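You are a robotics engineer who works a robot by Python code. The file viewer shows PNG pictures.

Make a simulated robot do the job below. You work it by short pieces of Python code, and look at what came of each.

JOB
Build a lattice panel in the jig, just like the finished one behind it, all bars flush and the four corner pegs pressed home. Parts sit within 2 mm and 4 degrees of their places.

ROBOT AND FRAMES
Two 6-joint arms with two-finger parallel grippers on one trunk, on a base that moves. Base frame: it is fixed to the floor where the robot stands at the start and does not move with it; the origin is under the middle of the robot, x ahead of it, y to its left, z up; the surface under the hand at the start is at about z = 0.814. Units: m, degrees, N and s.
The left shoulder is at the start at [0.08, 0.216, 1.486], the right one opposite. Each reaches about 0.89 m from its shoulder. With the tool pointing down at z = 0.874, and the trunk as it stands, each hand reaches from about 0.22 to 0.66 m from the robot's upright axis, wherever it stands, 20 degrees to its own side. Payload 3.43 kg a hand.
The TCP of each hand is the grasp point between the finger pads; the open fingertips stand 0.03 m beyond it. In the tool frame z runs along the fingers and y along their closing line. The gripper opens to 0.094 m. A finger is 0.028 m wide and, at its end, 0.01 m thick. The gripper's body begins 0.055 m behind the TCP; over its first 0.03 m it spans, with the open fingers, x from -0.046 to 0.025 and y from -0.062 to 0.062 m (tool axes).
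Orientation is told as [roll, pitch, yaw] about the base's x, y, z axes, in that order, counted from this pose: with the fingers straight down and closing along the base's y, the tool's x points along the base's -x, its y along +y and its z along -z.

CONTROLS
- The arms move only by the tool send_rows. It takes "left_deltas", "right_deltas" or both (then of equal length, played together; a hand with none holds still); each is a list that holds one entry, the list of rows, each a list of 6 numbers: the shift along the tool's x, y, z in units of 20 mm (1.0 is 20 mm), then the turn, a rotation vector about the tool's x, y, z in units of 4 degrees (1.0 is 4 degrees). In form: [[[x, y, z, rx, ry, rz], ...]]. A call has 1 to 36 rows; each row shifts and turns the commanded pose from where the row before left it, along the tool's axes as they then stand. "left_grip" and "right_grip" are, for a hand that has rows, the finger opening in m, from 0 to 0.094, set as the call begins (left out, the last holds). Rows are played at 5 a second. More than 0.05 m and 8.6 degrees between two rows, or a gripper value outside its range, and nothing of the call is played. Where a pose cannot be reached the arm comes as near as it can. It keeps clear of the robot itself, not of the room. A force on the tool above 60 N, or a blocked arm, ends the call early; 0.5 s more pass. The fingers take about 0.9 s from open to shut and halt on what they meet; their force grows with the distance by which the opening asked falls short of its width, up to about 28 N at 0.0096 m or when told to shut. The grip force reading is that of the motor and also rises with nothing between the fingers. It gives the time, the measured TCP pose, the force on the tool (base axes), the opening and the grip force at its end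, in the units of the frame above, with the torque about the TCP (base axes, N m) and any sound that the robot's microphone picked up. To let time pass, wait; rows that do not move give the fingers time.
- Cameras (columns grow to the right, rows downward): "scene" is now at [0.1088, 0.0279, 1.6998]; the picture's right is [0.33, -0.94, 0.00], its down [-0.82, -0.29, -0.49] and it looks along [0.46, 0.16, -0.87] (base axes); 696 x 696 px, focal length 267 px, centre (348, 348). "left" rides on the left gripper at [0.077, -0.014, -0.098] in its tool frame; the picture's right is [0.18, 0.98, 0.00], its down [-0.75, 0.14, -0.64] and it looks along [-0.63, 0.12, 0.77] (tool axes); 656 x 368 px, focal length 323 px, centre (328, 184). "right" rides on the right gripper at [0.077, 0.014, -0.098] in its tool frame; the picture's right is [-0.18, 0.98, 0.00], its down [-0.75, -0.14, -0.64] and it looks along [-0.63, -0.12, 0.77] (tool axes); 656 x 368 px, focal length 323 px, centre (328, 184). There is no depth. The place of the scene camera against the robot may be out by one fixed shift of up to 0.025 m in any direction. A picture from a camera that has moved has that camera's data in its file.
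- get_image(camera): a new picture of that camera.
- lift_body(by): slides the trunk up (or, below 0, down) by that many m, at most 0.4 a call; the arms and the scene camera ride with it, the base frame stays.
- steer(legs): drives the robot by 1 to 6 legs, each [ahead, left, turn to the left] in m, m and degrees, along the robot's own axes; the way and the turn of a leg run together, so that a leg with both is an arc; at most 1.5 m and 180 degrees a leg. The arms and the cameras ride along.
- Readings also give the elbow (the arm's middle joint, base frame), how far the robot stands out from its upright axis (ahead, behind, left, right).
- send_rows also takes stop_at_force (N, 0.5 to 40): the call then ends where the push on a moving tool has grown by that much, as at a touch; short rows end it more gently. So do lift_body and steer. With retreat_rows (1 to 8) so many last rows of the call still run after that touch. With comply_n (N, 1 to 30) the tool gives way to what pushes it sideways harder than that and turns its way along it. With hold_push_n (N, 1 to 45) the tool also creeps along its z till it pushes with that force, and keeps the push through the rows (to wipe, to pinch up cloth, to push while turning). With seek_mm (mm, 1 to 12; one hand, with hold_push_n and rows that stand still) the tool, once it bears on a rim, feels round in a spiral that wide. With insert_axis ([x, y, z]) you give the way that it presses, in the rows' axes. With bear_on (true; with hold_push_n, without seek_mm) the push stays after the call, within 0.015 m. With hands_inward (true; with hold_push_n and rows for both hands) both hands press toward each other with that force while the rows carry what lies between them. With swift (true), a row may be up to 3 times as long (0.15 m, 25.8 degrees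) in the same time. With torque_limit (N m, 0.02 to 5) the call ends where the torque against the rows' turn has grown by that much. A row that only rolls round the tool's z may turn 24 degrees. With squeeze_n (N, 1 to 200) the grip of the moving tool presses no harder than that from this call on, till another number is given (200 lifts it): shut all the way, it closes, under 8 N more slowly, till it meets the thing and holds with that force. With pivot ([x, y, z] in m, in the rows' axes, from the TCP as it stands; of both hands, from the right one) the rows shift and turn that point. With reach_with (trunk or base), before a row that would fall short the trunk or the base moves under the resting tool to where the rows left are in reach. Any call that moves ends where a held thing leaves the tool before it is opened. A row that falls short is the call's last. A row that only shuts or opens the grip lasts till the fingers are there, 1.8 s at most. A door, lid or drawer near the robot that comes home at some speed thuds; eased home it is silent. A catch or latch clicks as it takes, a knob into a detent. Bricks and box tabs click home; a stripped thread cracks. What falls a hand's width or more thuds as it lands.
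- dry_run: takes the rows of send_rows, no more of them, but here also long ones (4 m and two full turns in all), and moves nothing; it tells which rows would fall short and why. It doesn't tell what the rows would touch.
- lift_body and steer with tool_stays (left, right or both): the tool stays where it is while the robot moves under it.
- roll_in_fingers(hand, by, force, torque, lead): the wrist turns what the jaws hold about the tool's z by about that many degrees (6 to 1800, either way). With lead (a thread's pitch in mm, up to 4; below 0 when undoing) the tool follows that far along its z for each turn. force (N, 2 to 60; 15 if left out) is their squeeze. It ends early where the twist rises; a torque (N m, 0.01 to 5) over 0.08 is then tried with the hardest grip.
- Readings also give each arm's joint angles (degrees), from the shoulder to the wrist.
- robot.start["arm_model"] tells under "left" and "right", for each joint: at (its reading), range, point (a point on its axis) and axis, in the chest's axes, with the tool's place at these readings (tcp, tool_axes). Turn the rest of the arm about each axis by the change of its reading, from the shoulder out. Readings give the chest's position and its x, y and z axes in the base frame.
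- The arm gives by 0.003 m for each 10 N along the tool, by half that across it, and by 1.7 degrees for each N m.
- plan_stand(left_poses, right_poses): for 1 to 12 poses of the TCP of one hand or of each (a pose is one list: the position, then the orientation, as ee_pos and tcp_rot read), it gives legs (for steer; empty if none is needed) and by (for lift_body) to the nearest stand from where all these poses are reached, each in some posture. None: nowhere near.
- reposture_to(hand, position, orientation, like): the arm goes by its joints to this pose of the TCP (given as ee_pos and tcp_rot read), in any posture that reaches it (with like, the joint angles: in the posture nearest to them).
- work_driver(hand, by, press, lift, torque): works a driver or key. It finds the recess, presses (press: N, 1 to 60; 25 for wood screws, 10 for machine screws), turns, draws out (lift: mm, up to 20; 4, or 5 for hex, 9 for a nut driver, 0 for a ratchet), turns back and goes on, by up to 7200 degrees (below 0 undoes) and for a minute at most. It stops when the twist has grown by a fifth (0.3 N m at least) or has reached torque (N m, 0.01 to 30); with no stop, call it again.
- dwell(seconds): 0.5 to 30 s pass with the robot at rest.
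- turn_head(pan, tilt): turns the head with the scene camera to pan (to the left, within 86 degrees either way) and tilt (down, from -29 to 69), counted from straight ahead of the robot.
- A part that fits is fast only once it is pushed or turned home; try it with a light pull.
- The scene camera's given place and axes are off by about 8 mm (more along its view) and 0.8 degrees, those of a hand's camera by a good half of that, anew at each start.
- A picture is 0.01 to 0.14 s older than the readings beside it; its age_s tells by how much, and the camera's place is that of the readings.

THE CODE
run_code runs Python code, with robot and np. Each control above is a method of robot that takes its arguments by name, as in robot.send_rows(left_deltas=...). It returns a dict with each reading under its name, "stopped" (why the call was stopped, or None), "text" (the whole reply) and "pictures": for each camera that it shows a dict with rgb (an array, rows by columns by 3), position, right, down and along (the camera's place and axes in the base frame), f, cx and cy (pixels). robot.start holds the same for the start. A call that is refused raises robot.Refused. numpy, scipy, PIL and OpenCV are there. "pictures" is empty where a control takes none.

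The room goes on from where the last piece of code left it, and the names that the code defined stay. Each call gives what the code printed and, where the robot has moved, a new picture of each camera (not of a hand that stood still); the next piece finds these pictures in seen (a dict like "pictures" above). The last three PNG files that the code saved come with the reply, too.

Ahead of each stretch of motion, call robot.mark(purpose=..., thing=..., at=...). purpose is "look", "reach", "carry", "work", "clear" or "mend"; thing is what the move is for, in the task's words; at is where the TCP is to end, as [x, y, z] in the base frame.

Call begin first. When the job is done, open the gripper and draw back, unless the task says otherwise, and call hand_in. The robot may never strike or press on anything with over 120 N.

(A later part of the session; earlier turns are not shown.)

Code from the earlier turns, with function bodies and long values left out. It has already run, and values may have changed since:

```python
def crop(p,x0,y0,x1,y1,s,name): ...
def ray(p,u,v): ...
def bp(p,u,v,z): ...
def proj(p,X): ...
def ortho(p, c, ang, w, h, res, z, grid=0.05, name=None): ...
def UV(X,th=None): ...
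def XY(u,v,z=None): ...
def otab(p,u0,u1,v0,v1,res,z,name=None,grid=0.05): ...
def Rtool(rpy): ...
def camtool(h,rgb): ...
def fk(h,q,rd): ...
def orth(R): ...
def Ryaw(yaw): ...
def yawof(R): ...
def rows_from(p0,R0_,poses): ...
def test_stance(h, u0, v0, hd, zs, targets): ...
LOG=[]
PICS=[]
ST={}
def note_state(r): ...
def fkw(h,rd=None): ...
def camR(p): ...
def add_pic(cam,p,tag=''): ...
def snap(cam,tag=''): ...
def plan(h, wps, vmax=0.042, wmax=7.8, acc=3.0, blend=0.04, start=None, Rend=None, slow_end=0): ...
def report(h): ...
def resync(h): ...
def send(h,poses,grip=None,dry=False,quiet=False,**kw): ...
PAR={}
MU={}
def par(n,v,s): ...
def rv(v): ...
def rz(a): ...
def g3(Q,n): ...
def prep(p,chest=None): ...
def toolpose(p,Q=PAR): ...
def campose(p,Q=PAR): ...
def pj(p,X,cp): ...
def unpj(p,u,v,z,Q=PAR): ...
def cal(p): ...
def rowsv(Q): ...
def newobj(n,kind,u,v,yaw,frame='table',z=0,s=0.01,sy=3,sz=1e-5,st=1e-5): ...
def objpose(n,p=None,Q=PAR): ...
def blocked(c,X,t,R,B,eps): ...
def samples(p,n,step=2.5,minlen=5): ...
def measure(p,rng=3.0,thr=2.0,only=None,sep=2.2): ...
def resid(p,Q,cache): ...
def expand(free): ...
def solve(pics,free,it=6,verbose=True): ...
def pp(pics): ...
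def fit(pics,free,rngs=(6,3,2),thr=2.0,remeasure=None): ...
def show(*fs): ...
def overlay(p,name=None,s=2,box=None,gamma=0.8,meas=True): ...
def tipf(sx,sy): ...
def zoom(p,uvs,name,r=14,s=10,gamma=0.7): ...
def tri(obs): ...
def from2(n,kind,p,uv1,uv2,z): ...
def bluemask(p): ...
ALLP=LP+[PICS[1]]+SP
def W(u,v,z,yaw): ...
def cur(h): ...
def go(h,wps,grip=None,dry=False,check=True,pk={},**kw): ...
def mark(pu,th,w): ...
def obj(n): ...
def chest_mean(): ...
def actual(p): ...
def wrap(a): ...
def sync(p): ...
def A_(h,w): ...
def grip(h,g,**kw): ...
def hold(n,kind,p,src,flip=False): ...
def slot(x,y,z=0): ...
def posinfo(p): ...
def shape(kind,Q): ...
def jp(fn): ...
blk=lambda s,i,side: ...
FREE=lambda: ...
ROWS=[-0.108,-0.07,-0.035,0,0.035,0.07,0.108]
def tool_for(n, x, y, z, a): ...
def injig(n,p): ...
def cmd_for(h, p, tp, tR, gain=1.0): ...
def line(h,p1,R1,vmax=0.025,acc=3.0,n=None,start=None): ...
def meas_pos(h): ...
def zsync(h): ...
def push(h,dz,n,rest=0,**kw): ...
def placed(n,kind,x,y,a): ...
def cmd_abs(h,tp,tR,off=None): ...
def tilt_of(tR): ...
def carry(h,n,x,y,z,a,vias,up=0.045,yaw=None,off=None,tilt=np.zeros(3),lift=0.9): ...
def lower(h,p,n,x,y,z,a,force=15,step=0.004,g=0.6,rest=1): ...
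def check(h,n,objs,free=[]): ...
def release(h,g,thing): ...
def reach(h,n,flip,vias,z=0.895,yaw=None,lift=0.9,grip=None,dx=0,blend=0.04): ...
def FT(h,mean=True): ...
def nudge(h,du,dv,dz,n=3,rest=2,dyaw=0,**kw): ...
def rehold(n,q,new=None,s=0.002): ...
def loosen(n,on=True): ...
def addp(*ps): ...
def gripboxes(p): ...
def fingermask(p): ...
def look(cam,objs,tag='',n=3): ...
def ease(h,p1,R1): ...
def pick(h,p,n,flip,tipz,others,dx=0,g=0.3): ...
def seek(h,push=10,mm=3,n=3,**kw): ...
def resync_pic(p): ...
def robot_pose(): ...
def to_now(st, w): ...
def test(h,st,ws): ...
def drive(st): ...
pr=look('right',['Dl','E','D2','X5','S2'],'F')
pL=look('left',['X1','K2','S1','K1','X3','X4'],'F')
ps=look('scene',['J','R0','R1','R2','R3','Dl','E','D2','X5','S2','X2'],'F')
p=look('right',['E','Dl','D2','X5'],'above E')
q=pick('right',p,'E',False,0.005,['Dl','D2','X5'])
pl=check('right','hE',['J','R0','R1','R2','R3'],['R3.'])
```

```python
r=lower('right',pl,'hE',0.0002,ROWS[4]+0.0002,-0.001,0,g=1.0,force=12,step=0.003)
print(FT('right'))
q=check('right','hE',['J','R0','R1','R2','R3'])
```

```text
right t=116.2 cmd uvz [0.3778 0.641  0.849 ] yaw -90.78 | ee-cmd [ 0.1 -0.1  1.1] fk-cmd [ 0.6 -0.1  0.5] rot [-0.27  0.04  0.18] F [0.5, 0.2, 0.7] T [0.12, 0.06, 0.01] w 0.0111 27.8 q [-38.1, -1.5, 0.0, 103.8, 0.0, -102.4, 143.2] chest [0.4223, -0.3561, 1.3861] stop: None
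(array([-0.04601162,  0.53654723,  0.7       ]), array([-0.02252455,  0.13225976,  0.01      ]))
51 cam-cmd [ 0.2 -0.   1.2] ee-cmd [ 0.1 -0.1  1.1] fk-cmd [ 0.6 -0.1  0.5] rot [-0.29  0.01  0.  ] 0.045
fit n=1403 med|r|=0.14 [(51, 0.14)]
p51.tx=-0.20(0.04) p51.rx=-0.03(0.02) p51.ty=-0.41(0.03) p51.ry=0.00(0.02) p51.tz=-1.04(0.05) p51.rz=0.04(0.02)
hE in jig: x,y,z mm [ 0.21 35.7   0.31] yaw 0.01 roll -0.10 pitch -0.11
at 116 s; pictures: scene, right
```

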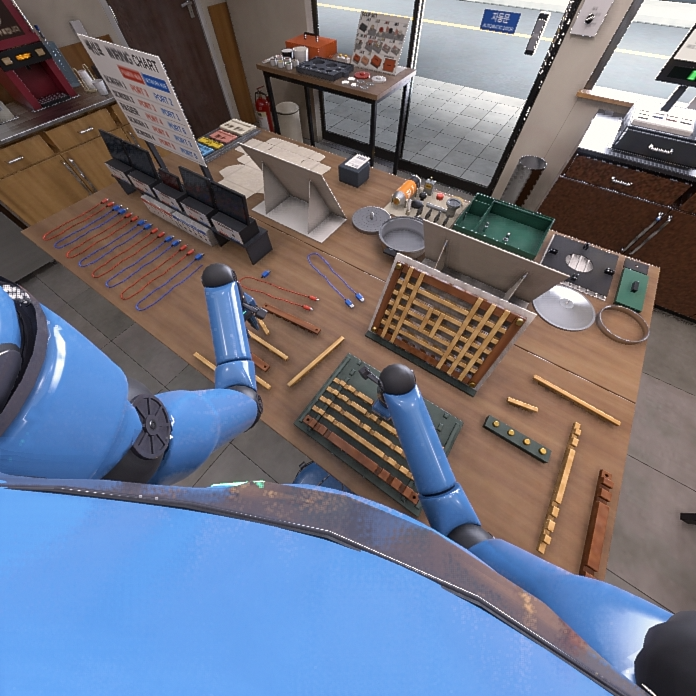

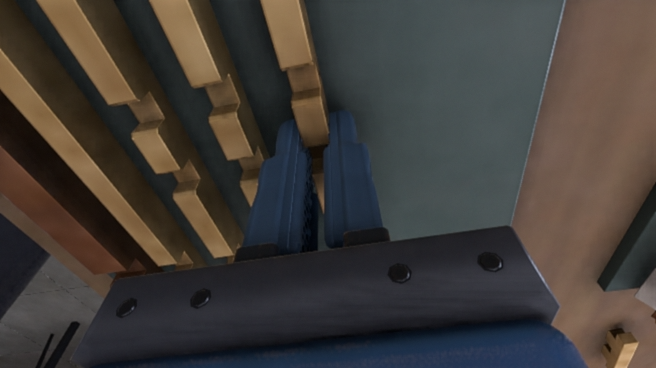

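```python
release('right',0.026,'long bar with middle notches');placed('R4','mid',0.0002,ROWS[4]+0.0006,0)
reach('right','Dl',True,[(0.63,0.72,0.9,-45)],yaw=0)
p=look('right',['Dl','D2','X5','S2'],'above Dl');posinfo(p)
fit([p],pp([p])+['S2.'],rngs=(4,2));show(*pp([p]),'S2.');addp(p)
overlay(p,'b.png')
assert max(abs(PAR['p%d.t%s'%(p['id'],a)]) for a in 'xyz')<0.002
q=pick('right',p,'Dl',True,0.005,['D2','X5','S2']);addp(q)
assert 0.009<ST['right_gripper_width']<0.013
PAR['hDl.a']=(PAR['hDl.a']+np.pi)/2;PAR['hDl.b']=(PAR['hDl.b']+MU['hDl.b'])/2
carry('right','hDl',0.0002,ROWS[5]+0.0002,0.013,0,[(0.66,0.70,0.905,62)],yaw=90,off=np.array([0,0,0,0]),up=0.04,lift=0.905)
pl=check('right','hDl',['J','R0','R1','R2','R3','R4'],['R4.']);addp(pl)
overlay(pl,'a.png')
```

```text
right t=120.6 cmd uvz [0.8442 0.7422 0.895 ] yaw -1.25 | ee-cmd [-1.7  2.3 -2.1] fk-cmd [-0.6  1.5 -1.3] rot [0.11 0.39 0.15] F [0.8, -0.4, -0.3] T [0.03, 0.0, 0.02] w 0.0266 0.0 q [46.0, 2.7, 0.0, 107.1, 0.0, -110.2, -30.4] chest [0.4225, -0.3561, 1.3861] stop: None
52 cam-cmd [-2.1  1.4  0.5] ee-cmd [-1.7  2.3 -2.1] fk-cmd [-0.6  1.5 -1.3] rot [0.01 0.21 0.24] 0.028
fit n=574 med|r|=0.27 [(52, 0.27)]
p52.tx=0.35(0.07) p52.rx=0.02(0.03) p52.ty=0.36(0.11) p52.ry=0.01(0.03) p52.tz=0.40(0.13) p52.rz=-0.05(0.02)
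S2.x=698.40(0.25) S2.y=884.65(0.22) S2.a=9.98(0.28)
right t=122.4 cmd uvz [0.8447 0.7423 0.8359] yaw -1.31 | ee-cmd [-1.5  0.3  0.2] fk-cmd [ 0.4 -0.   0.6] rot [-0.04  0.23  0.09] F [-0.2, -1.1, 0.4] T [0.01, -0.03, 0.0] w 0.0266 0.2 q [46.2, 1.6, 0.0, 98.0, -0.1, -99.8, -30.5] chest [0.4225, -0.3561, 1.3861] stop: None
right t=123.3 cmd uvz [0.8447 0.7423 0.8359] yaw -1.31 | ee-cmd [-1.3  0.5  0.4] fk-cmd [0.6 0.6 0.5] rot [-0.04  0.23  0.19] F [0.4, 0.2, 1.1] T [-0.01, 0.05, 0.0] w 0.0111 27.6 q [46.1, 1.6, 0.0, 98.0, -0.1, -99.8, -30.5] chest [0.4225, -0.3561, 1.3861] stop: None
53 cam-cmd [0.6 0.6 1.4] ee-cmd [-1.3  0.5  0.4] fk-cmd [0.6 0.6 0.5] rot [0.01 0.24 0.17] 0.051
held hDl [ -0.14  -0.08 -35.62] 179.89 [ 0.08  0.23 -0.  ]
fit n=624 med|r|=0.20 [(53, 0.2)]
p53.tx=-0.27(0.09) p53.rx=0.04(0.03) p53.ty=-0.46(0.08) p53.ry=-0.03(0.02) p53.tz=0.17(0.09) p53.rz=-0.04(0.02)
hDl.x=0.33(0.11) hDl.y=-0.10(0.08) hDl.z=-36.06(0.34) hDl.a=179.99(0.09) hDl.b=0.20(0.18) hDl.c=0.01(0.09)
right t=127.8 cmd uvz [0.3787 0.6753 0.8629] yaw 89.38 | ee-cmd [-0.   1.9  1.4] fk-cmd [0.8 1.9 1. ] rot [ 0.05  0.23 -0.06] F [0.0, -0.8, -0.9] T [-0.01, 0.01, 0.01] w 0.0111 28.5 q [-33.8, 2.4, 0.0, 102.0, 0.1, -104.6, -41.0] chest [0.4224, -0.3558, 1.3861] stop: None
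54 cam-cmd [-2.2  1.   1.5] ee-cmd [-0.   1.9  1.4] fk-cmd [0.8 1.9 1. ] rot [0.06 0.4  0.02] 0.051
fit n=1425 med|r|=0.17 [(54, 0.17)]
p54.tx=0.26(0.06) p54.rx=0.04(0.02) p54.ty=-0.35(0.04) p54.ry=0.03(0.02) p54.tz=-1.20(0.07) p54.rz=0.01(0.02)
R4.x=0.06(0.06) R4.y=35.86(0.04) R4.a=0.01(0.05)
hDl in jig: x,y,z mm [-1.32 70.26 12.99] yaw 0.02 roll -0.32 pitch 0.20
at 128 s; pictures: scene, right, b.png, a.png
```

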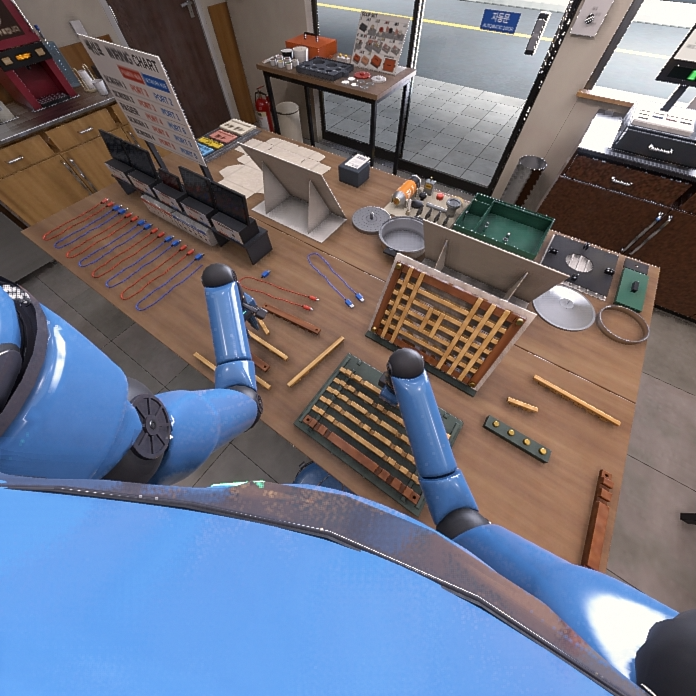

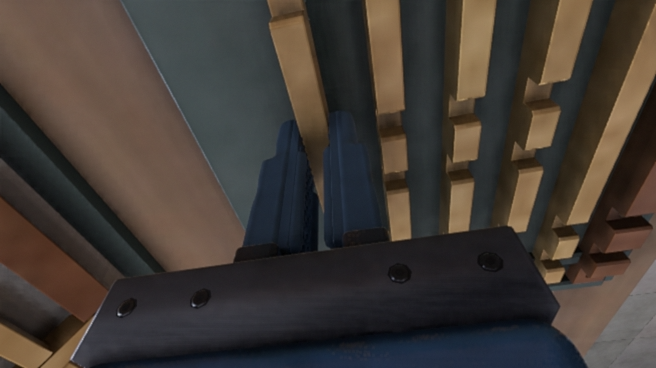

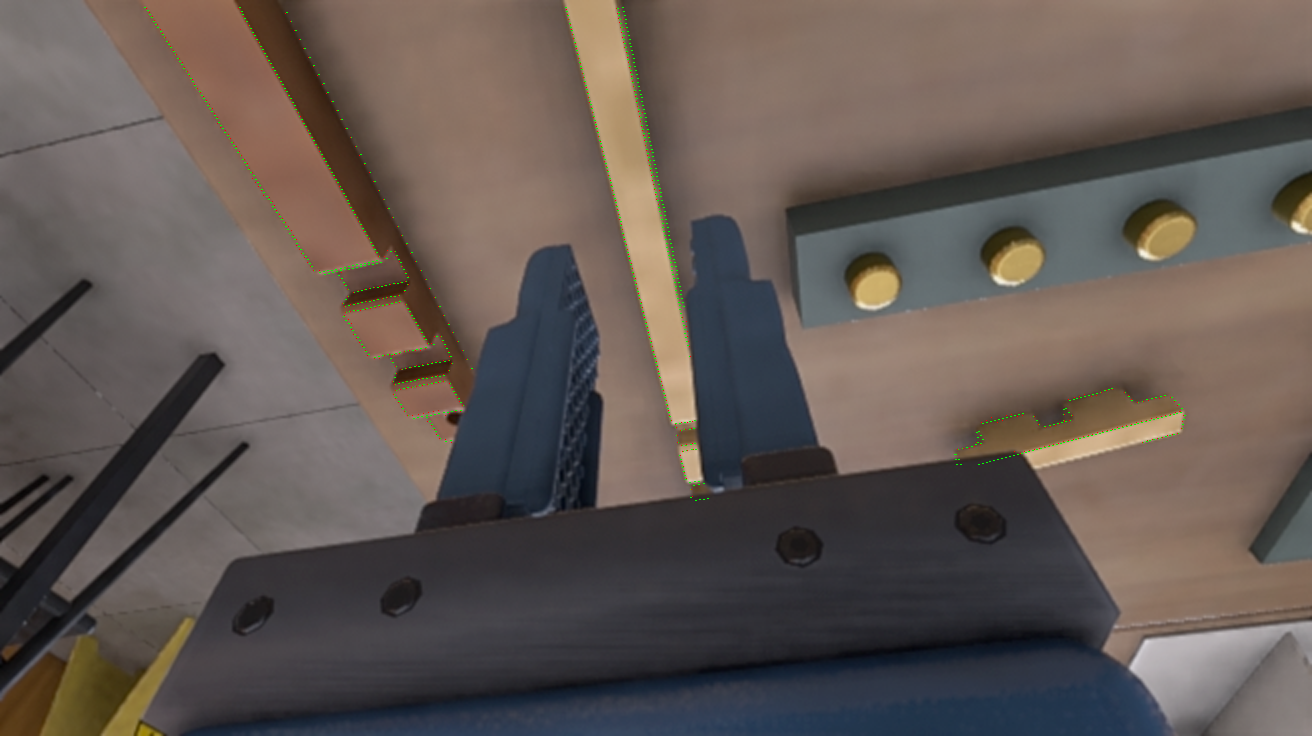

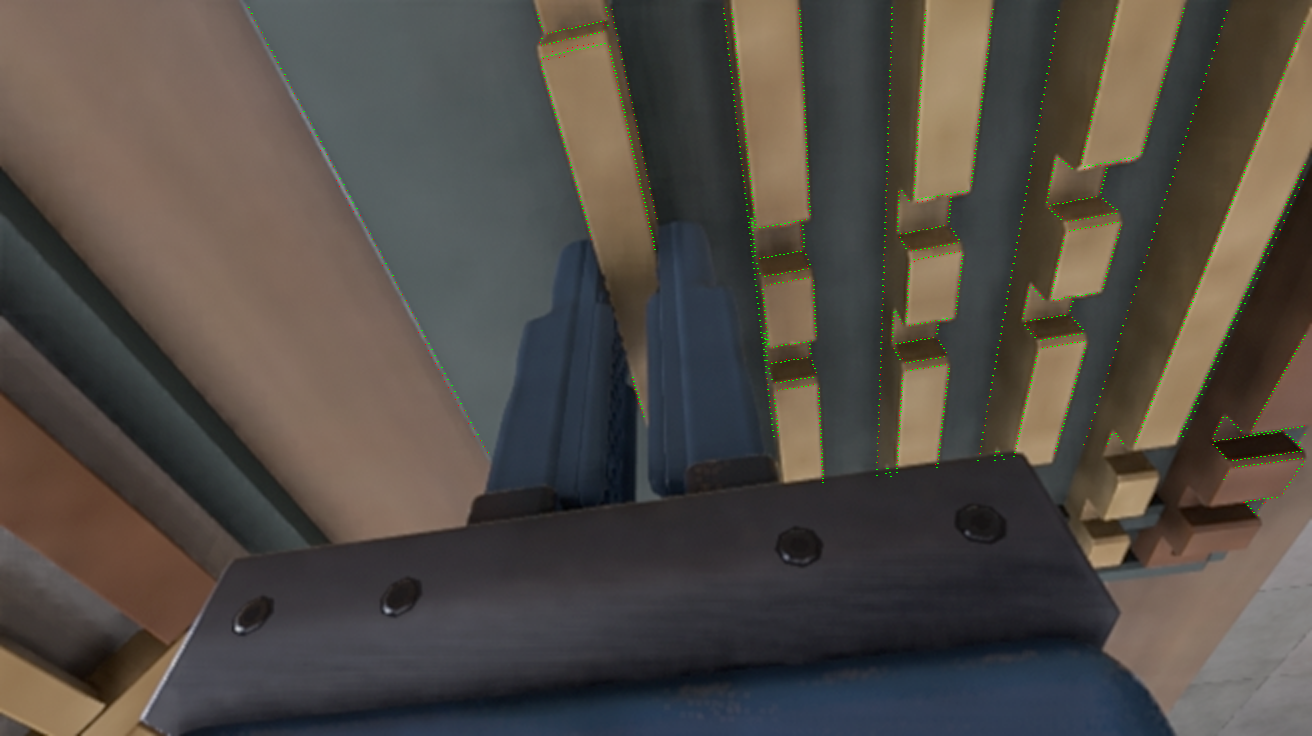

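```python
r=lower('right',pl,'hDl',0.0001,ROWS[5]+0.0002,-0.001,0,g=0.85,force=12,step=0.003)
print(FT('right'))
q=check('right','hDl',['J','R0','R1','R2','R3','R4'])
```

```text
right t=129.1 cmd uvz [0.3798 0.675  0.8489] yaw 89.36 | ee-cmd [-0.8  0.5  4.4] fk-cmd [-0.9  0.9  3.9] rot [-0.06 -0.47  0.04] F [2.0, 0.6, 10.3] T [-0.25, -0.06, 0.02] w 0.0111 27.7 q [-34.2, 1.9, 0.0, 100.6, -0.9, -102.5, -40.9] chest [0.4201, -0.3567, 1.3857] stop: None
(array([7.31623676e-03, 2.08804848e+00, 1.03000000e+01]), array([-0.01526673, -0.25664553,  0.02      ]))
55 cam-cmd [-0.7  2.4  5.9] ee-cmd [-0.8  0.5  4.4] fk-cmd [-0.9  0.9  3.9] rot [ 0.02 -0.48 -0.1 ] 0.029
fit n=1378 med|r|=0.19 [(55, 0.19)]
p55.tx=0.39(0.05) p55.rx=-0.02(0.02) p55.ty=-0.19(0.03) p55.ry=0.06(0.02) p55.tz=-0.67(0.06) p55.rz=0.11(0.02)
hDl in jig: x,y,z mm [ 0.73 70.43  2.72] yaw -0.01 roll 0.74 pitch -0.23
at 129 s; pictures: scene, right
```

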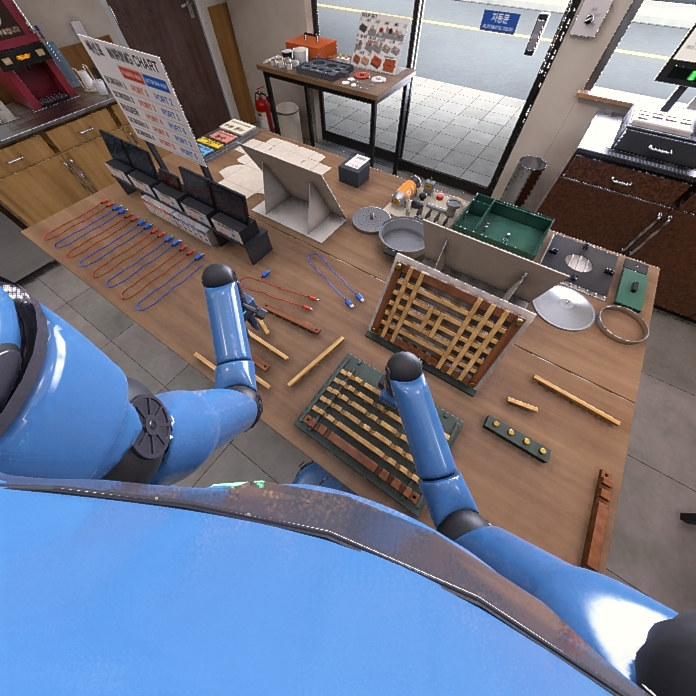

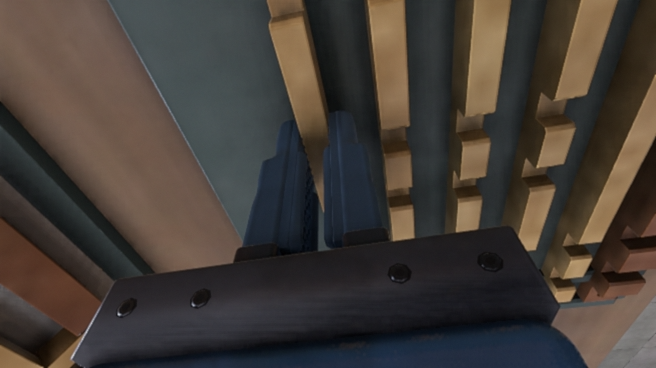

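```python
n2=rehold('hDl',q);fit([q],pp([q])+[n2+'.'],rngs=(4,2));show('hDl.',n2+'.');injig(n2,q)
nudge('right',-0.0025,0,0.0,n=1,rest=2)
q=check('right','hDl',['J','R0','R1','R2','R3','R4'])
```

```text
fit n=1376 med|r|=0.17 [(55, 0.17)]
hDl.x=0.33(0.11) hDl.y=-0.10(0.08) hDl.z=-36.06(0.34) hDl.a=180.00(0.09) hDl.b=0.22(0.18) hDl.c=0.01(0.09)
hDl_55.x=0.34(0.19) hDl_55.y=-0.19(0.12) hDl_55.z=-36.36(0.71) hDl_55.a=180.01(0.12) hDl_55.b=-0.22(0.43) hDl_55.c=-0.11(0.16)
hDl_55 in jig: x,y,z mm [ 0.68 70.49  2.33] yaw -0.00 roll 0.59 pitch -0.66
right t=129.8 cmd uvz [0.3773 0.675  0.8489] yaw 89.36 | ee-cmd [-0.3 -0.6  1.2] fk-cmd [ 0.8 -1.2  2.1] rot [ 0.61 -0.18  0.04] F [3.4, -3.7, 3.5] T [0.23, 0.04, 0.07] w 0.0111 27.6 q [-34.1, 1.6, 0.0, 100.5, -0.4, -101.6, -40.9] chest [0.4225, -0.357, 1.3867] stop: None
F uvz [3.  2.4 2.4] T [0.03 0.23 0.07]
56 cam-cmd [-0.4 -1.6  1.5] ee-cmd [-0.3 -0.6  1.2] fk-cmd [ 0.8 -1.2  2.1] rot [ 0.72 -0.14 -0.11] 0.026
fit n=1318 med|r|=0.18 [(56, 0.18)]
p56.tx=0.11(0.05) p56.rx=0.01(0.02) p56.ty=-0.01(0.03) p56.ry=0.04(0.02) p56.tz=-1.16(0.06) p56.rz=0.12(0.02)
hDl in jig: x,y,z mm [-0.38 70.42 -0.37] yaw -0.02 roll 0.63 pitch 0.52
at 130 s; pictures: scene, right
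```

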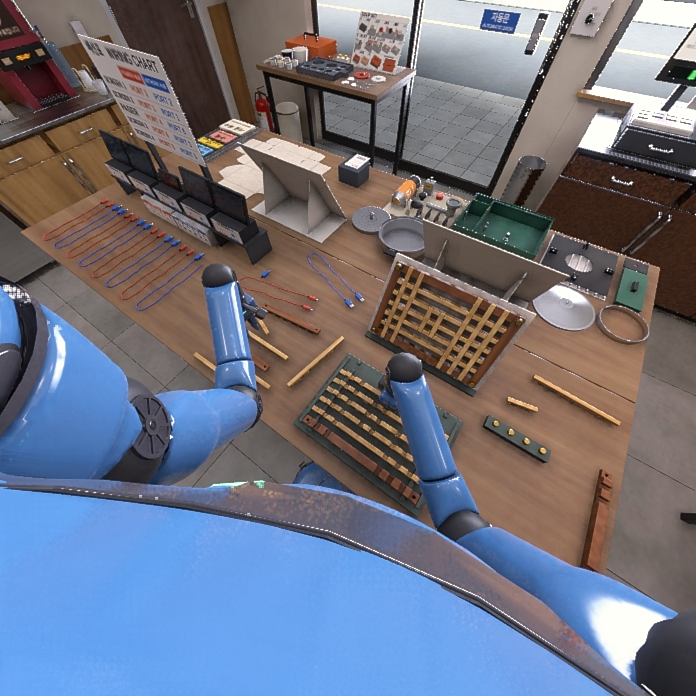

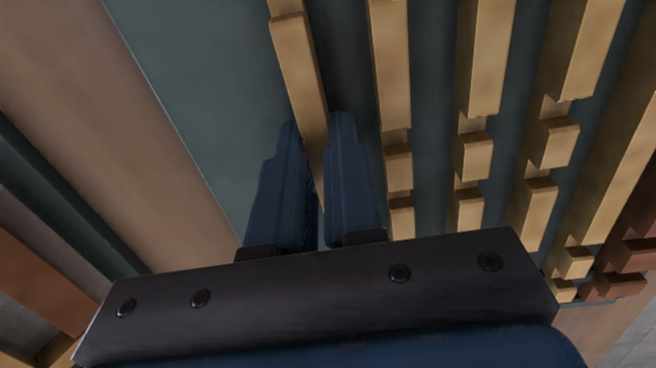

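```python
release('right',0.031,'plain long bar');placed('R5','plain',-0.0002,ROWS[5]+0.0004,0)
reach('right','D2',True,[(0.65,0.72,0.9,45)],yaw=0)
p=look('right',['D2','X5','S2'],'above D2');posinfo(p)
fit([p],pp([p]),rngs=(4,2));show(*pp([p]));addp(p)
overlay(p,'b.png')
assert max(abs(PAR['p%d.t%s'%(p['id'],a)]) for a in 'xyz')<0.002
q=pick('right',p,'D2',True,0.005,[]);addp(q)
assert 0.019<ST['right_gripper_width']<0.023
PAR['hD2.a']=(PAR['hD2.a']+np.pi)/2;PAR['hD2.b']=(PAR['hD2.b']+MU['hD2.b'])/2
carry('right','hD2',0.0,ROWS[6]+0.0002,0.013,0,[(0.66,0.70,0.905,72)],yaw=90,off=np.array([-0.0005,0,0,0]),up=0.04,lift=0.905)
pl=check('right','hD2',['J','R0','R1','R2','R3','R4','R5'],['R5.']);addp(pl)
overlay(pl,'a.png')
```

```text
right t=135.7 cmd uvz [0.937  0.6514 0.895 ] yaw -0.06 | ee-cmd [ 1.9  0.6 -2.1] fk-cmd [ 2.2  0.6 -1.1] rot [-0.03 -0.21 -0.21] F [0.2, 0.1, -0.4] T [0.0, 0.0, 0.01] w 0.0312 0.0 q [66.5, 2.0, 0.0, 108.0, 0.1, -109.8, -51.7] chest [0.4217, -0.3564, 1.3858] stop: None
57 cam-cmd [ 1.   0.5 -0.7] ee-cmd [ 1.9  0.6 -2.1] fk-cmd [ 2.2  0.6 -1.1] rot [-0.03 -0.24 -0.2 ] 0.021
fit n=156 med|r|=0.19 [(57, 0.19)]
p57.tx=-0.13(0.10) p57.rx=0.03(0.03) p57.ty=-0.43(0.23) p57.ry=0.04(0.03) p57.tz=0.53(0.22) p57.rz=-0.03(0.03)
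right t=137.3 cmd uvz [0.937  0.6509 0.8359] yaw 0.01 | ee-cmd [-0.5  0.5 -0.8] fk-cmd [-1.6 -0.1  0.3] rot [ 0.04 -0.13 -0.29] F [-0.3, -0.1, -0.1] T [-0.04, 0.0, -0.03] w 0.0312 0.0 q [67.0, 0.3, 0.0, 99.5, 0.1, -99.7, -52.2] chest [0.4217, -0.3565, 1.3858] stop: None
right t=138.1 cmd uvz [0.937  0.6509 0.8359] yaw 0.01 | ee-cmd [-0.4  0.5 -1. ] fk-cmd [-1.5 -0.1 -0.2] rot [ 0.03 -0.13  0.21] F [0.0, -1.2, -0.2] T [-0.01, 0.02, 0.0] w 0.0216 27.8 q [67.0, 0.3, 0.0, 99.4, 0.1, -99.6, -52.7] chest [0.4217, -0.3564, 1.3858] stop: None
58 cam-cmd [-0.2  0.7  0.8] ee-cmd [-0.4  0.5 -1. ] fk-cmd [-1.5 -0.1 -0.2] rot [ 0.1  -0.2   0.15] 0.028
held hD2 [  1.07  -0.54 -34.72] 179.78 [ 0.04 -0.22  0.  ]
fit n=193 med|r|=0.34 [(58, 0.34)]
p58.tx=0.00(0.40) p58.rx=-0.00(0.03) p58.ty=0.00(0.40) p58.ry=-0.00(0.03) p58.tz=-0.00(0.40) p58.rz=-0.00(0.03)
hD2.x=1.59(0.10) hD2.y=0.17(0.08) hD2.z=-35.56(0.30) hD2.a=180.16(0.08) hD2.b=-0.37(0.17) hD2.c=0.04(0.09)
right t=142.7 cmd uvz [0.381  0.7135 0.8624] yaw 89.30 | ee-cmd [ 1.3 -0.5  1.3] fk-cmd [ 1.7 -0.1  2.3] rot [ 0.21 -0.03 -0.03] F [0.0, 0.2, -1.4] T [0.02, -0.02, -0.01] w 0.0216 28.1 q [-29.0, 5.9, 0.0, 98.0, 0.3, -103.5, -45.7] chest [0.4217, -0.3565, 1.3858] stop: None
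59 cam-cmd [0.6 0.2 2.3] ee-cmd [ 1.3 -0.5  1.3] fk-cmd [ 1.7 -0.1  2.3] rot [ 0.25 -0.01 -0.04] 0.027
fit n=1562 med|r|=0.18 [(59, 0.18)]
p59.tx=0.18(0.06) p59.rx=-0.02(0.02) p59.ty=-0.42(0.04) p59.ry=0.02(0.02) p59.tz=-0.84(0.08) p59.rz=0.02(0.02)
R5.x=-0.55(0.25) R5.y=70.37(0.06) R5.a=-0.01(0.08)
hD2 in jig: x,y,z mm [  1.07 109.42  14.17] yaw -0.01 roll 0.11 pitch 0.25
at 143 s; pictures: scene, right, b.png, a.png
```

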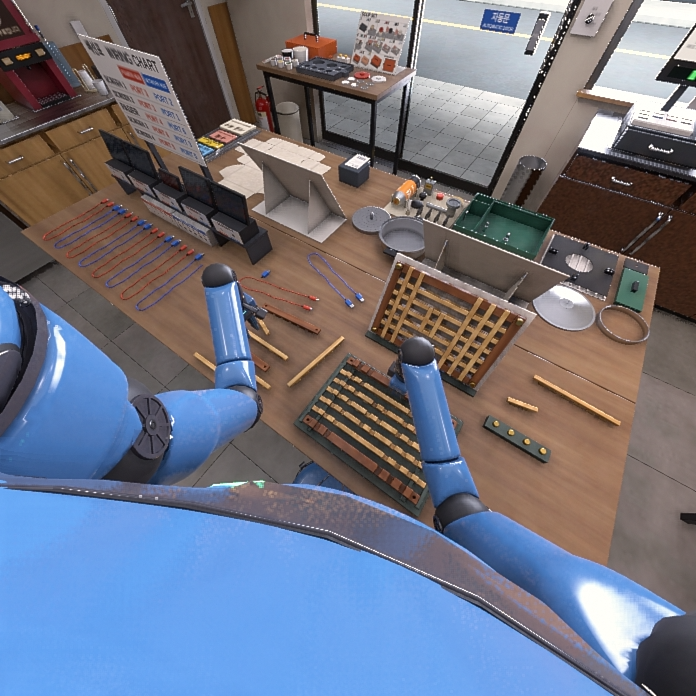

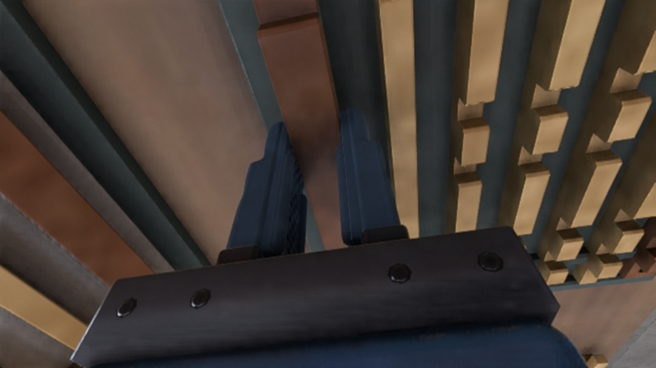

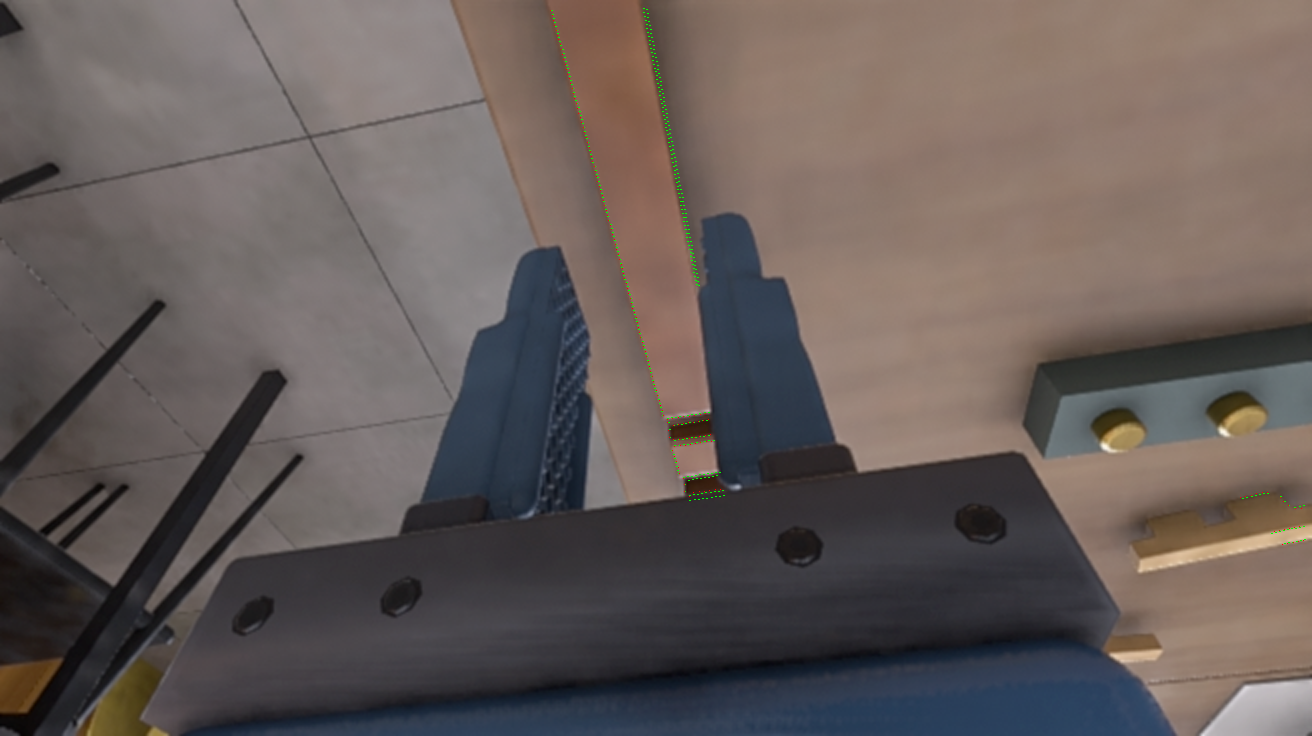

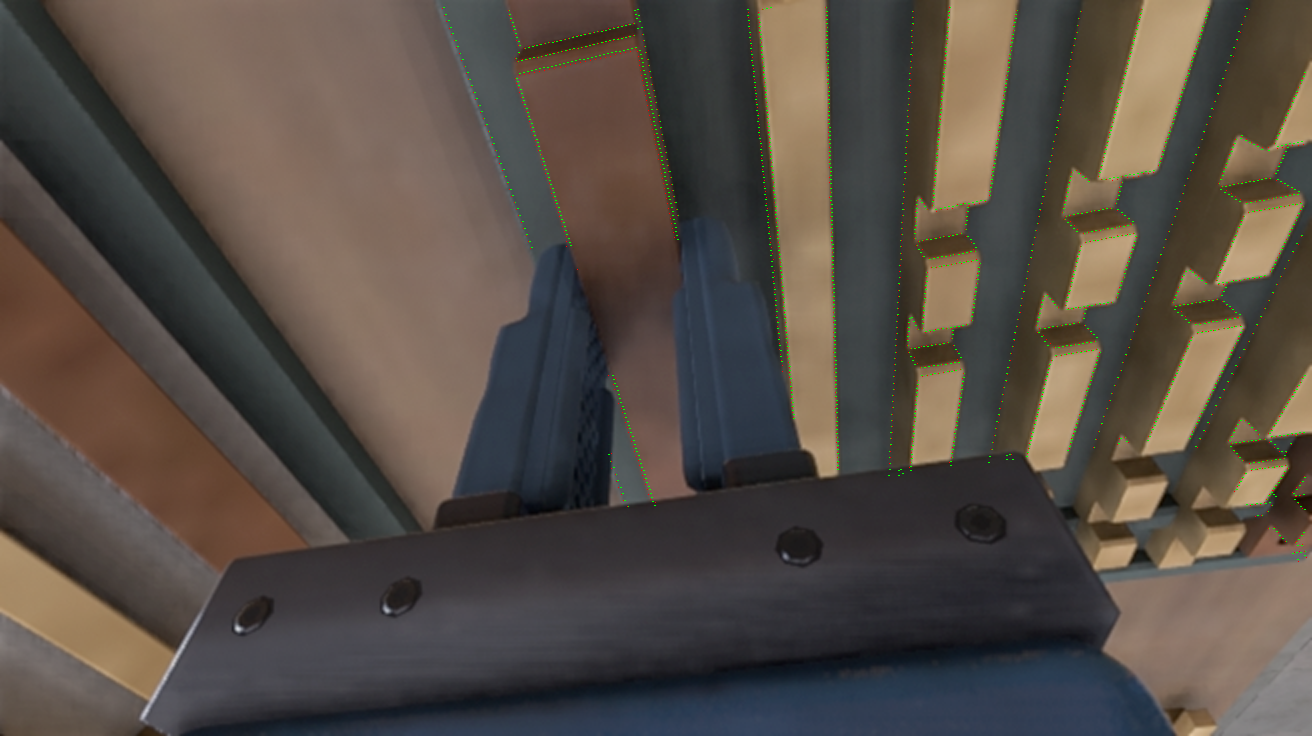

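```python
r=lower('right',pl,'hD2',0.0,ROWS[6]+0.0002,-0.001,0,g=0.72,force=12,step=0.003)
print(FT('right'))
q=check('right','hD2',['J','R0','R1','R2','R3','R4','R5'])
```

```text
right t=144.2 cmd uvz [0.3801 0.7127 0.8472] yaw 89.31 | ee-cmd [0.4 0.3 2.1] fk-cmd [ 1.3 -0.6  3. ] rot [ 0.17 -0.03  0.03] F [-0.3, 0.9, 5.0] T [-0.1, 0.01, 0.07] w 0.0216 27.5 q [-29.2, 5.7, 0.0, 95.6, 0.2, -101.1, -45.6] chest [0.4212, -0.3565, 1.3859] stop: None
(array([-0.94834288, -0.0254121 ,  5.        ]), array([-0.03863836, -0.09277434,  0.07      ]))
60 cam-cmd [0.  0.4 3. ] ee-cmd [0.4 0.3 2.1] fk-cmd [ 1.3 -0.6  3. ] rot [ 0.33 -0.03 -0.05] 0.038
fit n=1373 med|r|=0.19 [(60, 0.19)]
p60.tx=0.26(0.06) p60.rx=-0.01(0.02) p60.ty=0.01(0.03) p60.ry=0.01(0.02) p60.tz=-0.65(0.07) p60.rz=0.08(0.02)
hD2 in jig: x,y,z mm [ 1.6000e-01  1.0842e+02 -6.0000e-02] yaw 0.04 roll 0.11 pitch 0.14
at 144 s; pictures: scene, right
```

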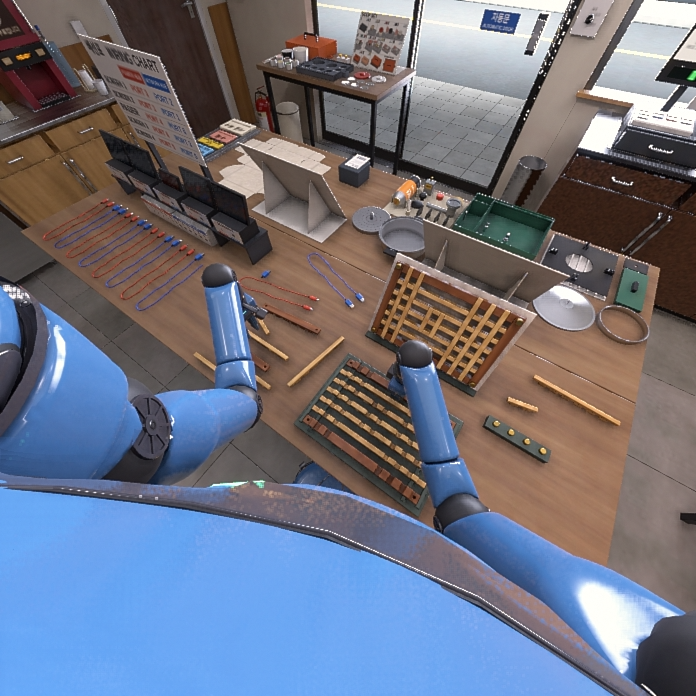

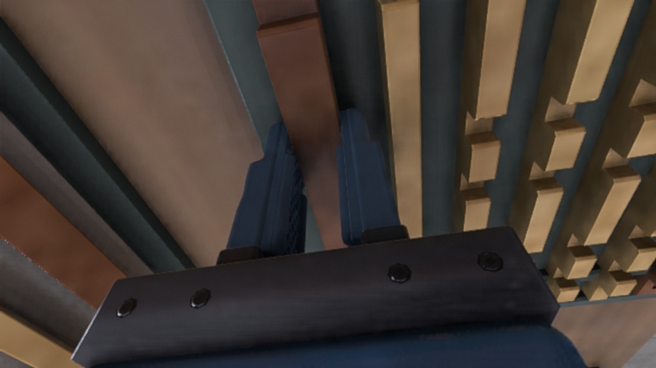

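```python
release('right',0.031,'long dark frame bar');placed('R6','dlong',0.0001,ROWS[6]+0.0004,0)
LONG=['R%d'%i for i in range(7)]
reach('right','S2',True,[(0.66,0.74,0.9,95)],yaw=100,blend=0.08)
p=look('right',['S2','X5','J']+LONG,'above S2');posinfo(p)
fit([p],pp([p])+['S2.'],rngs=(4,2));show(*pp([p]),'S2.');addp(p)
overlay(p,'a.png')
s=look('scene',['J']+LONG);overlay(s,'b.png',s=7,box=(290,345,470,520),meas=False)
```

```text
right t=148.7 cmd uvz [0.6984 0.8847 0.895 ] yaw 99.98 | ee-cmd [ 1.9 -1.6  0.1] fk-cmd [ 1.7 -1.2  0.5] rot [ 0.06  0.22 -0.36] F [0.6, 0.2, -0.7] T [0.03, 0.0, -0.01] w 0.0316 0.0 q [20.5, 17.2, 0.0, 88.4, 0.1, -105.8, -105.6] chest [0.4215, -0.3564, 1.3858] stop: None
61 cam-cmd [ 0.  -1.1  1.5] ee-cmd [ 1.9 -1.6  0.1] fk-cmd [ 1.7 -1.2  0.5] rot [ 0.18  0.3  -0.35] 0.038
fit n=388 med|r|=0.19 [(61, 0.19)]
p61.tx=-0.08(0.09) p61.rx=0.05(0.02) p61.ty=0.27(0.12) p61.ry=-0.02(0.03) p61.tz=-0.33(0.11) p61.rz=-0.01(0.02)
S2.x=698.40(0.09) S2.y=884.97(0.11) S2.a=10.32(0.17)
at 149 s; pictures: scene, right, a.png, b.png
```

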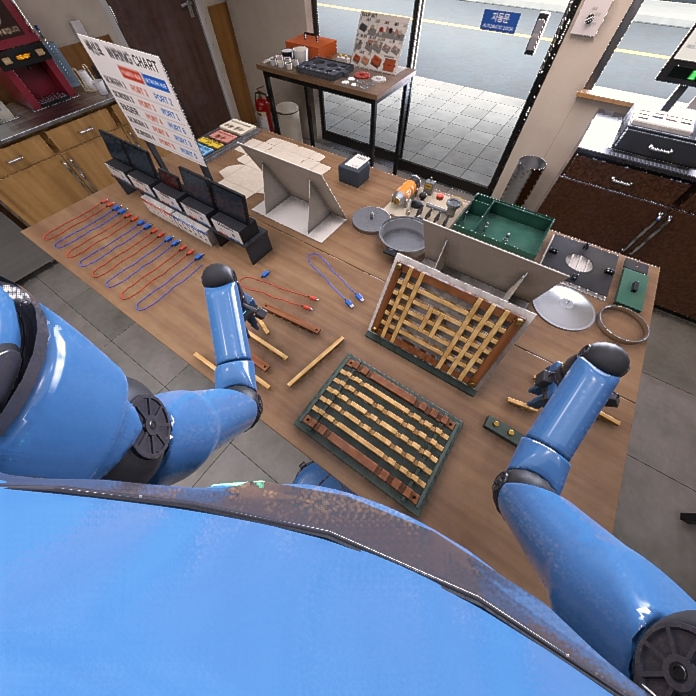

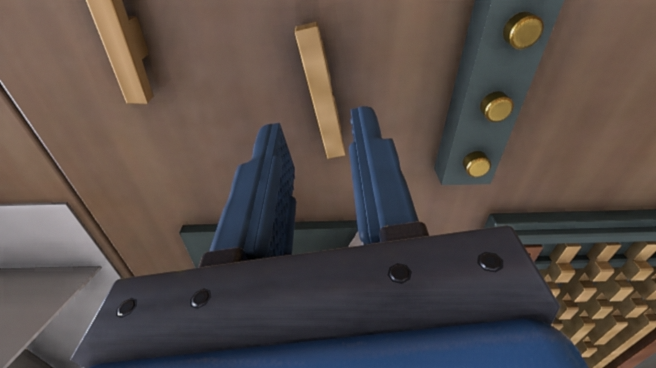

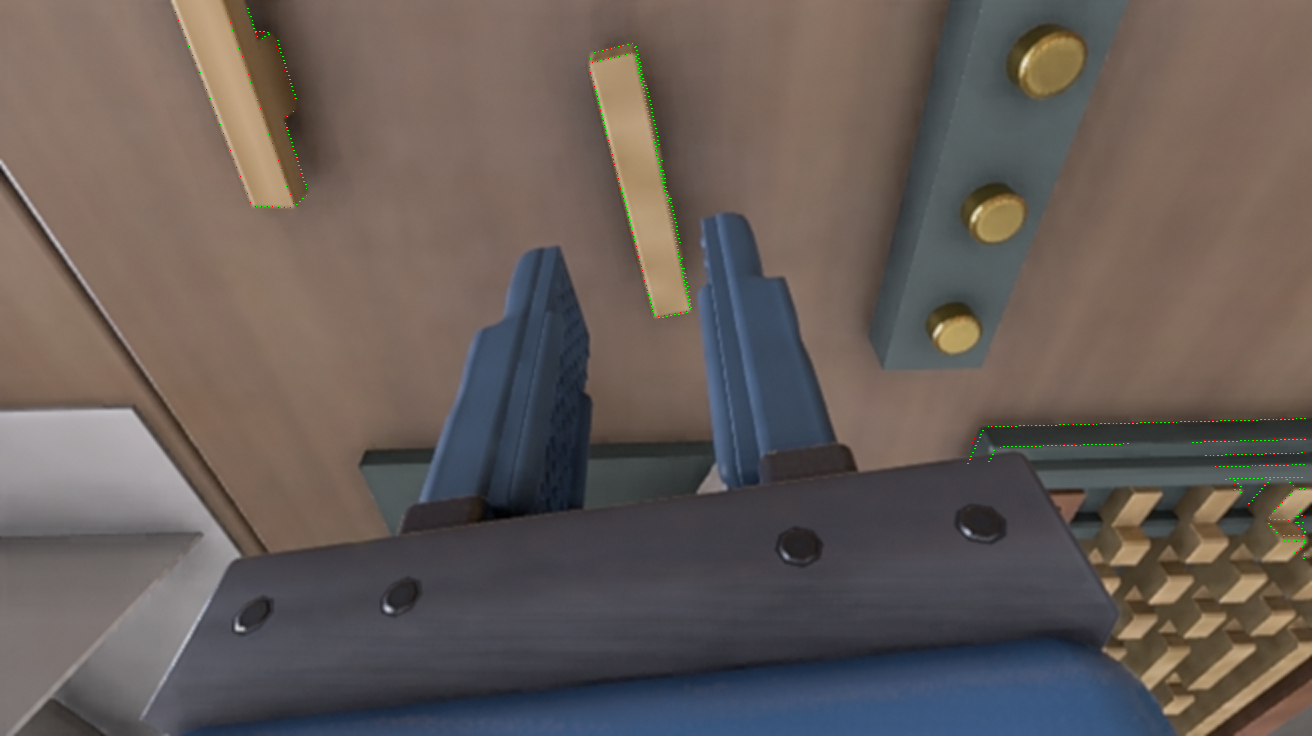

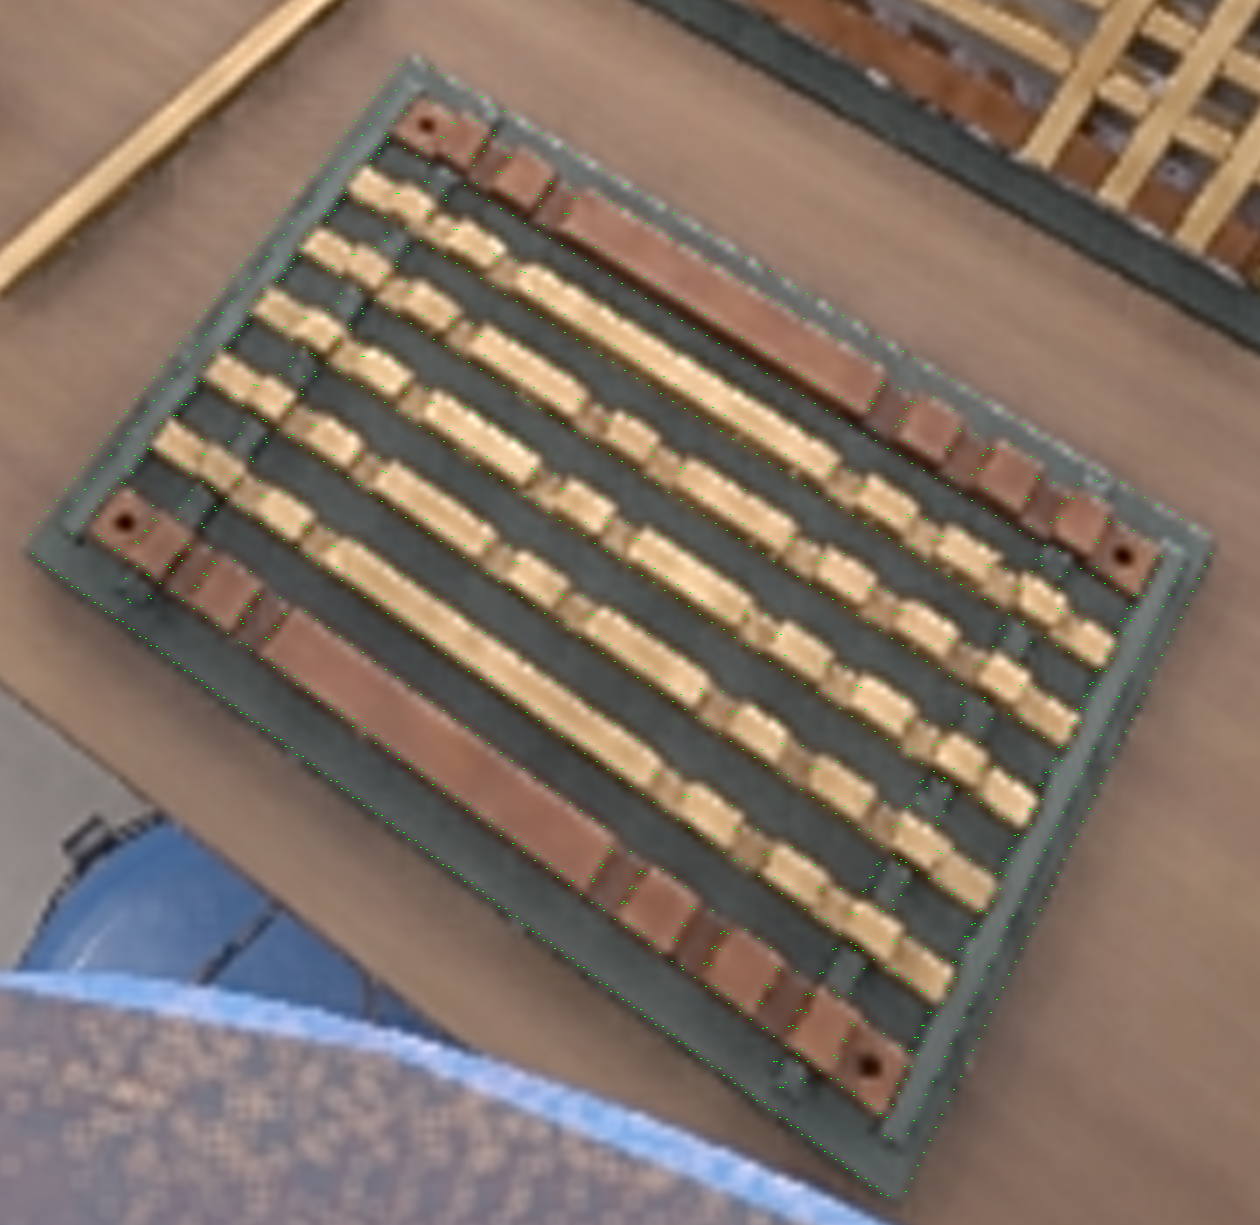

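```python
q=pick('right',p,'S2',True,0.014,['X5','J']+LONG);addp(q)
assert 0.009<ST['right_gripper_width']<0.013
overlay(q,'b.png')
PAR['hS2.a']=(PAR['hS2.a']+np.pi)/2;PAR['hS2.b']=(PAR['hS2.b']+MU['hS2.b'])/2
carry('right','hS2',0.0,0.0008,0.025,90,[(0.62,0.72,0.905,135)],yaw=180,off=np.array([0,0,0,0]),up=0.03,lift=0.905)
pl=check('right','hS2',['J']+LONG,['R5.','R6.']);addp(pl)
overlay(pl,'a.png')
```

```text
right t=150.3 cmd uvz [0.6979 0.8845 0.8449] yaw 100.42 | ee-cmd [ 0.4 -0.2 -0.4] fk-cmd [-0.1 -0.3 -0.3] rot [ 0.06  0.22 -0.32] F [1.1, 0.3, 0.4] T [0.02, 0.01, -0.01] w 0.0316 0.2 q [20.3, 16.2, 0.0, 80.7, 0.1, -97.1, -105.9] chest [0.4217, -0.3563, 1.3858] stop: None
right t=151.0 cmd uvz [0.6979 0.8845 0.8449] yaw 100.42 | ee-cmd [ 0.7 -0.1 -0.7] fk-cmd [ 0.8 -0.2 -0. ] rot [0.08 0.13 0.18] F [-0.3, -0.3, -0.6] T [-0.04, 0.0, 0.01] w 0.0002 19.2 q [20.3, 16.3, 0.0, 80.6, 0.1, -97.0, -106.4] chest [0.4217, -0.3564, 1.3858] stop: None
63 cam-cmd [-0.8 -0.1 -0.3] ee-cmd [ 0.7 -0.1 -0.7] fk-cmd [ 0.8 -0.2 -0. ] rot [0.07 0.21 0.28] 0.045
held hS2 [ -0.27   0.13 -43.72] 179.62 [ 0.16 -0.16  0.  ]
fit n=182 med|r|=0.30 [(63, 0.3)]
p63.tx=-0.18(0.10) p63.rx=-0.03(0.02) p63.ty=-0.44(0.15) p63.ry=0.02(0.03) p63.tz=0.35(0.15) p63.rz=-0.03(0.03)
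hS2.x=-0.27(1.00) hS2.y=0.00(0.20) hS2.z=-43.72(0.40) hS2.a=180.00(0.15) hS2.b=-0.16(0.20) hS2.c=0.00(0.10)
Traceback (most recent call last):
  File "code56", line 3, in <module>
    assert 0.009<ST['right_gripper_width']<0.013
           ^^^^^^^^^^^^^^^^^^^^^^^^^^^^^^^^^^^^^
AssertionError
at 151 s; pictures: scene, right
```

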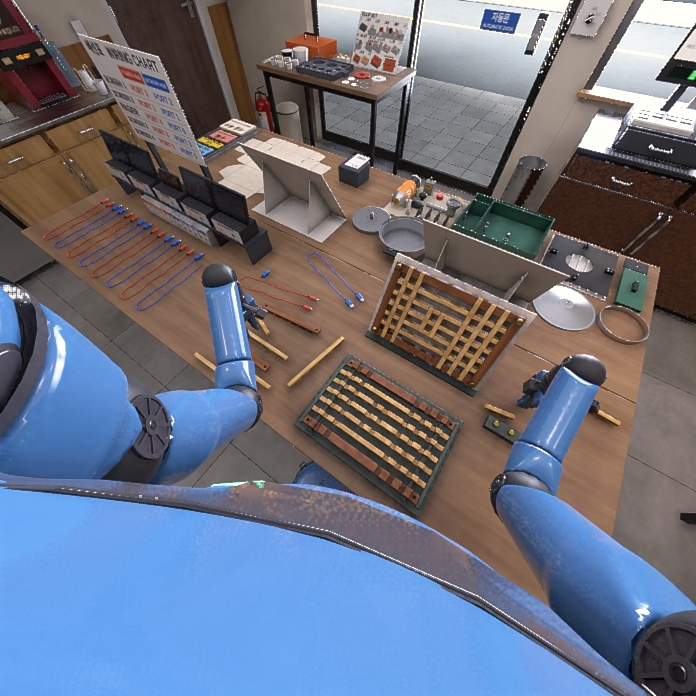

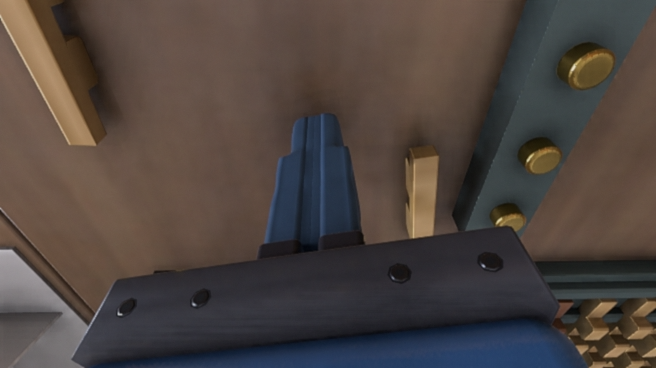

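```python
ALLP[:]=[x for x in ALLP if x['id']!=q['id']];q63=q
s=look('scene',['J']+LONG);crop(s,460,370,580,460,10,'b.png')
print(LOG[-1]['text'][-400:])
a=unpj(q63,424,154,0.821);print('near end',a)
for uv in[(485,406),(514,417)]: print(unpj(s,*uv,0.821))
q63['pts']=[(tipf(1,1),np.array([0.,0]),1),(tipf(1,-1),np.array([0.,0]),1)]
print([pj(q63,f(q63,PAR),campose(q63)) for f,_,_ in q63['pts']]);q63['pts']=[]
crop(q63,260,90,540,260,5,'a.png')
```

```text
t_elbow: [0.7367, -0.4705, 1.05]
right joints allow a turn about the tool's z of: [270.0, -60.0]
trunk travel left (down, up): [-0.717, 0.123]
robot x, y, heading: [0.4194, -0.3556, 31.2]
stands out: [0.558, 0.409, 0.523, 0.477]
chest position: [0.4217, -0.3564, 1.3858]
chest axes: [[0.8535, 0.521, -0.0002], [-0.521, 0.8535, 0.0], [0.0002, 0.0001, 1.0]]
head pan, tilt: [19.5, 60.8]
stops so far: 1
near end [0.69281377 0.83505058 0.821     ]
[0.61208324 0.81656543 0.821     ]
[0.69110585 0.83120886 0.821     ]
[array([316.30609192, 115.3454073 ]), array([312.40395418, 116.07626246])]
at 151 s; pictures: b.png, a.png
```

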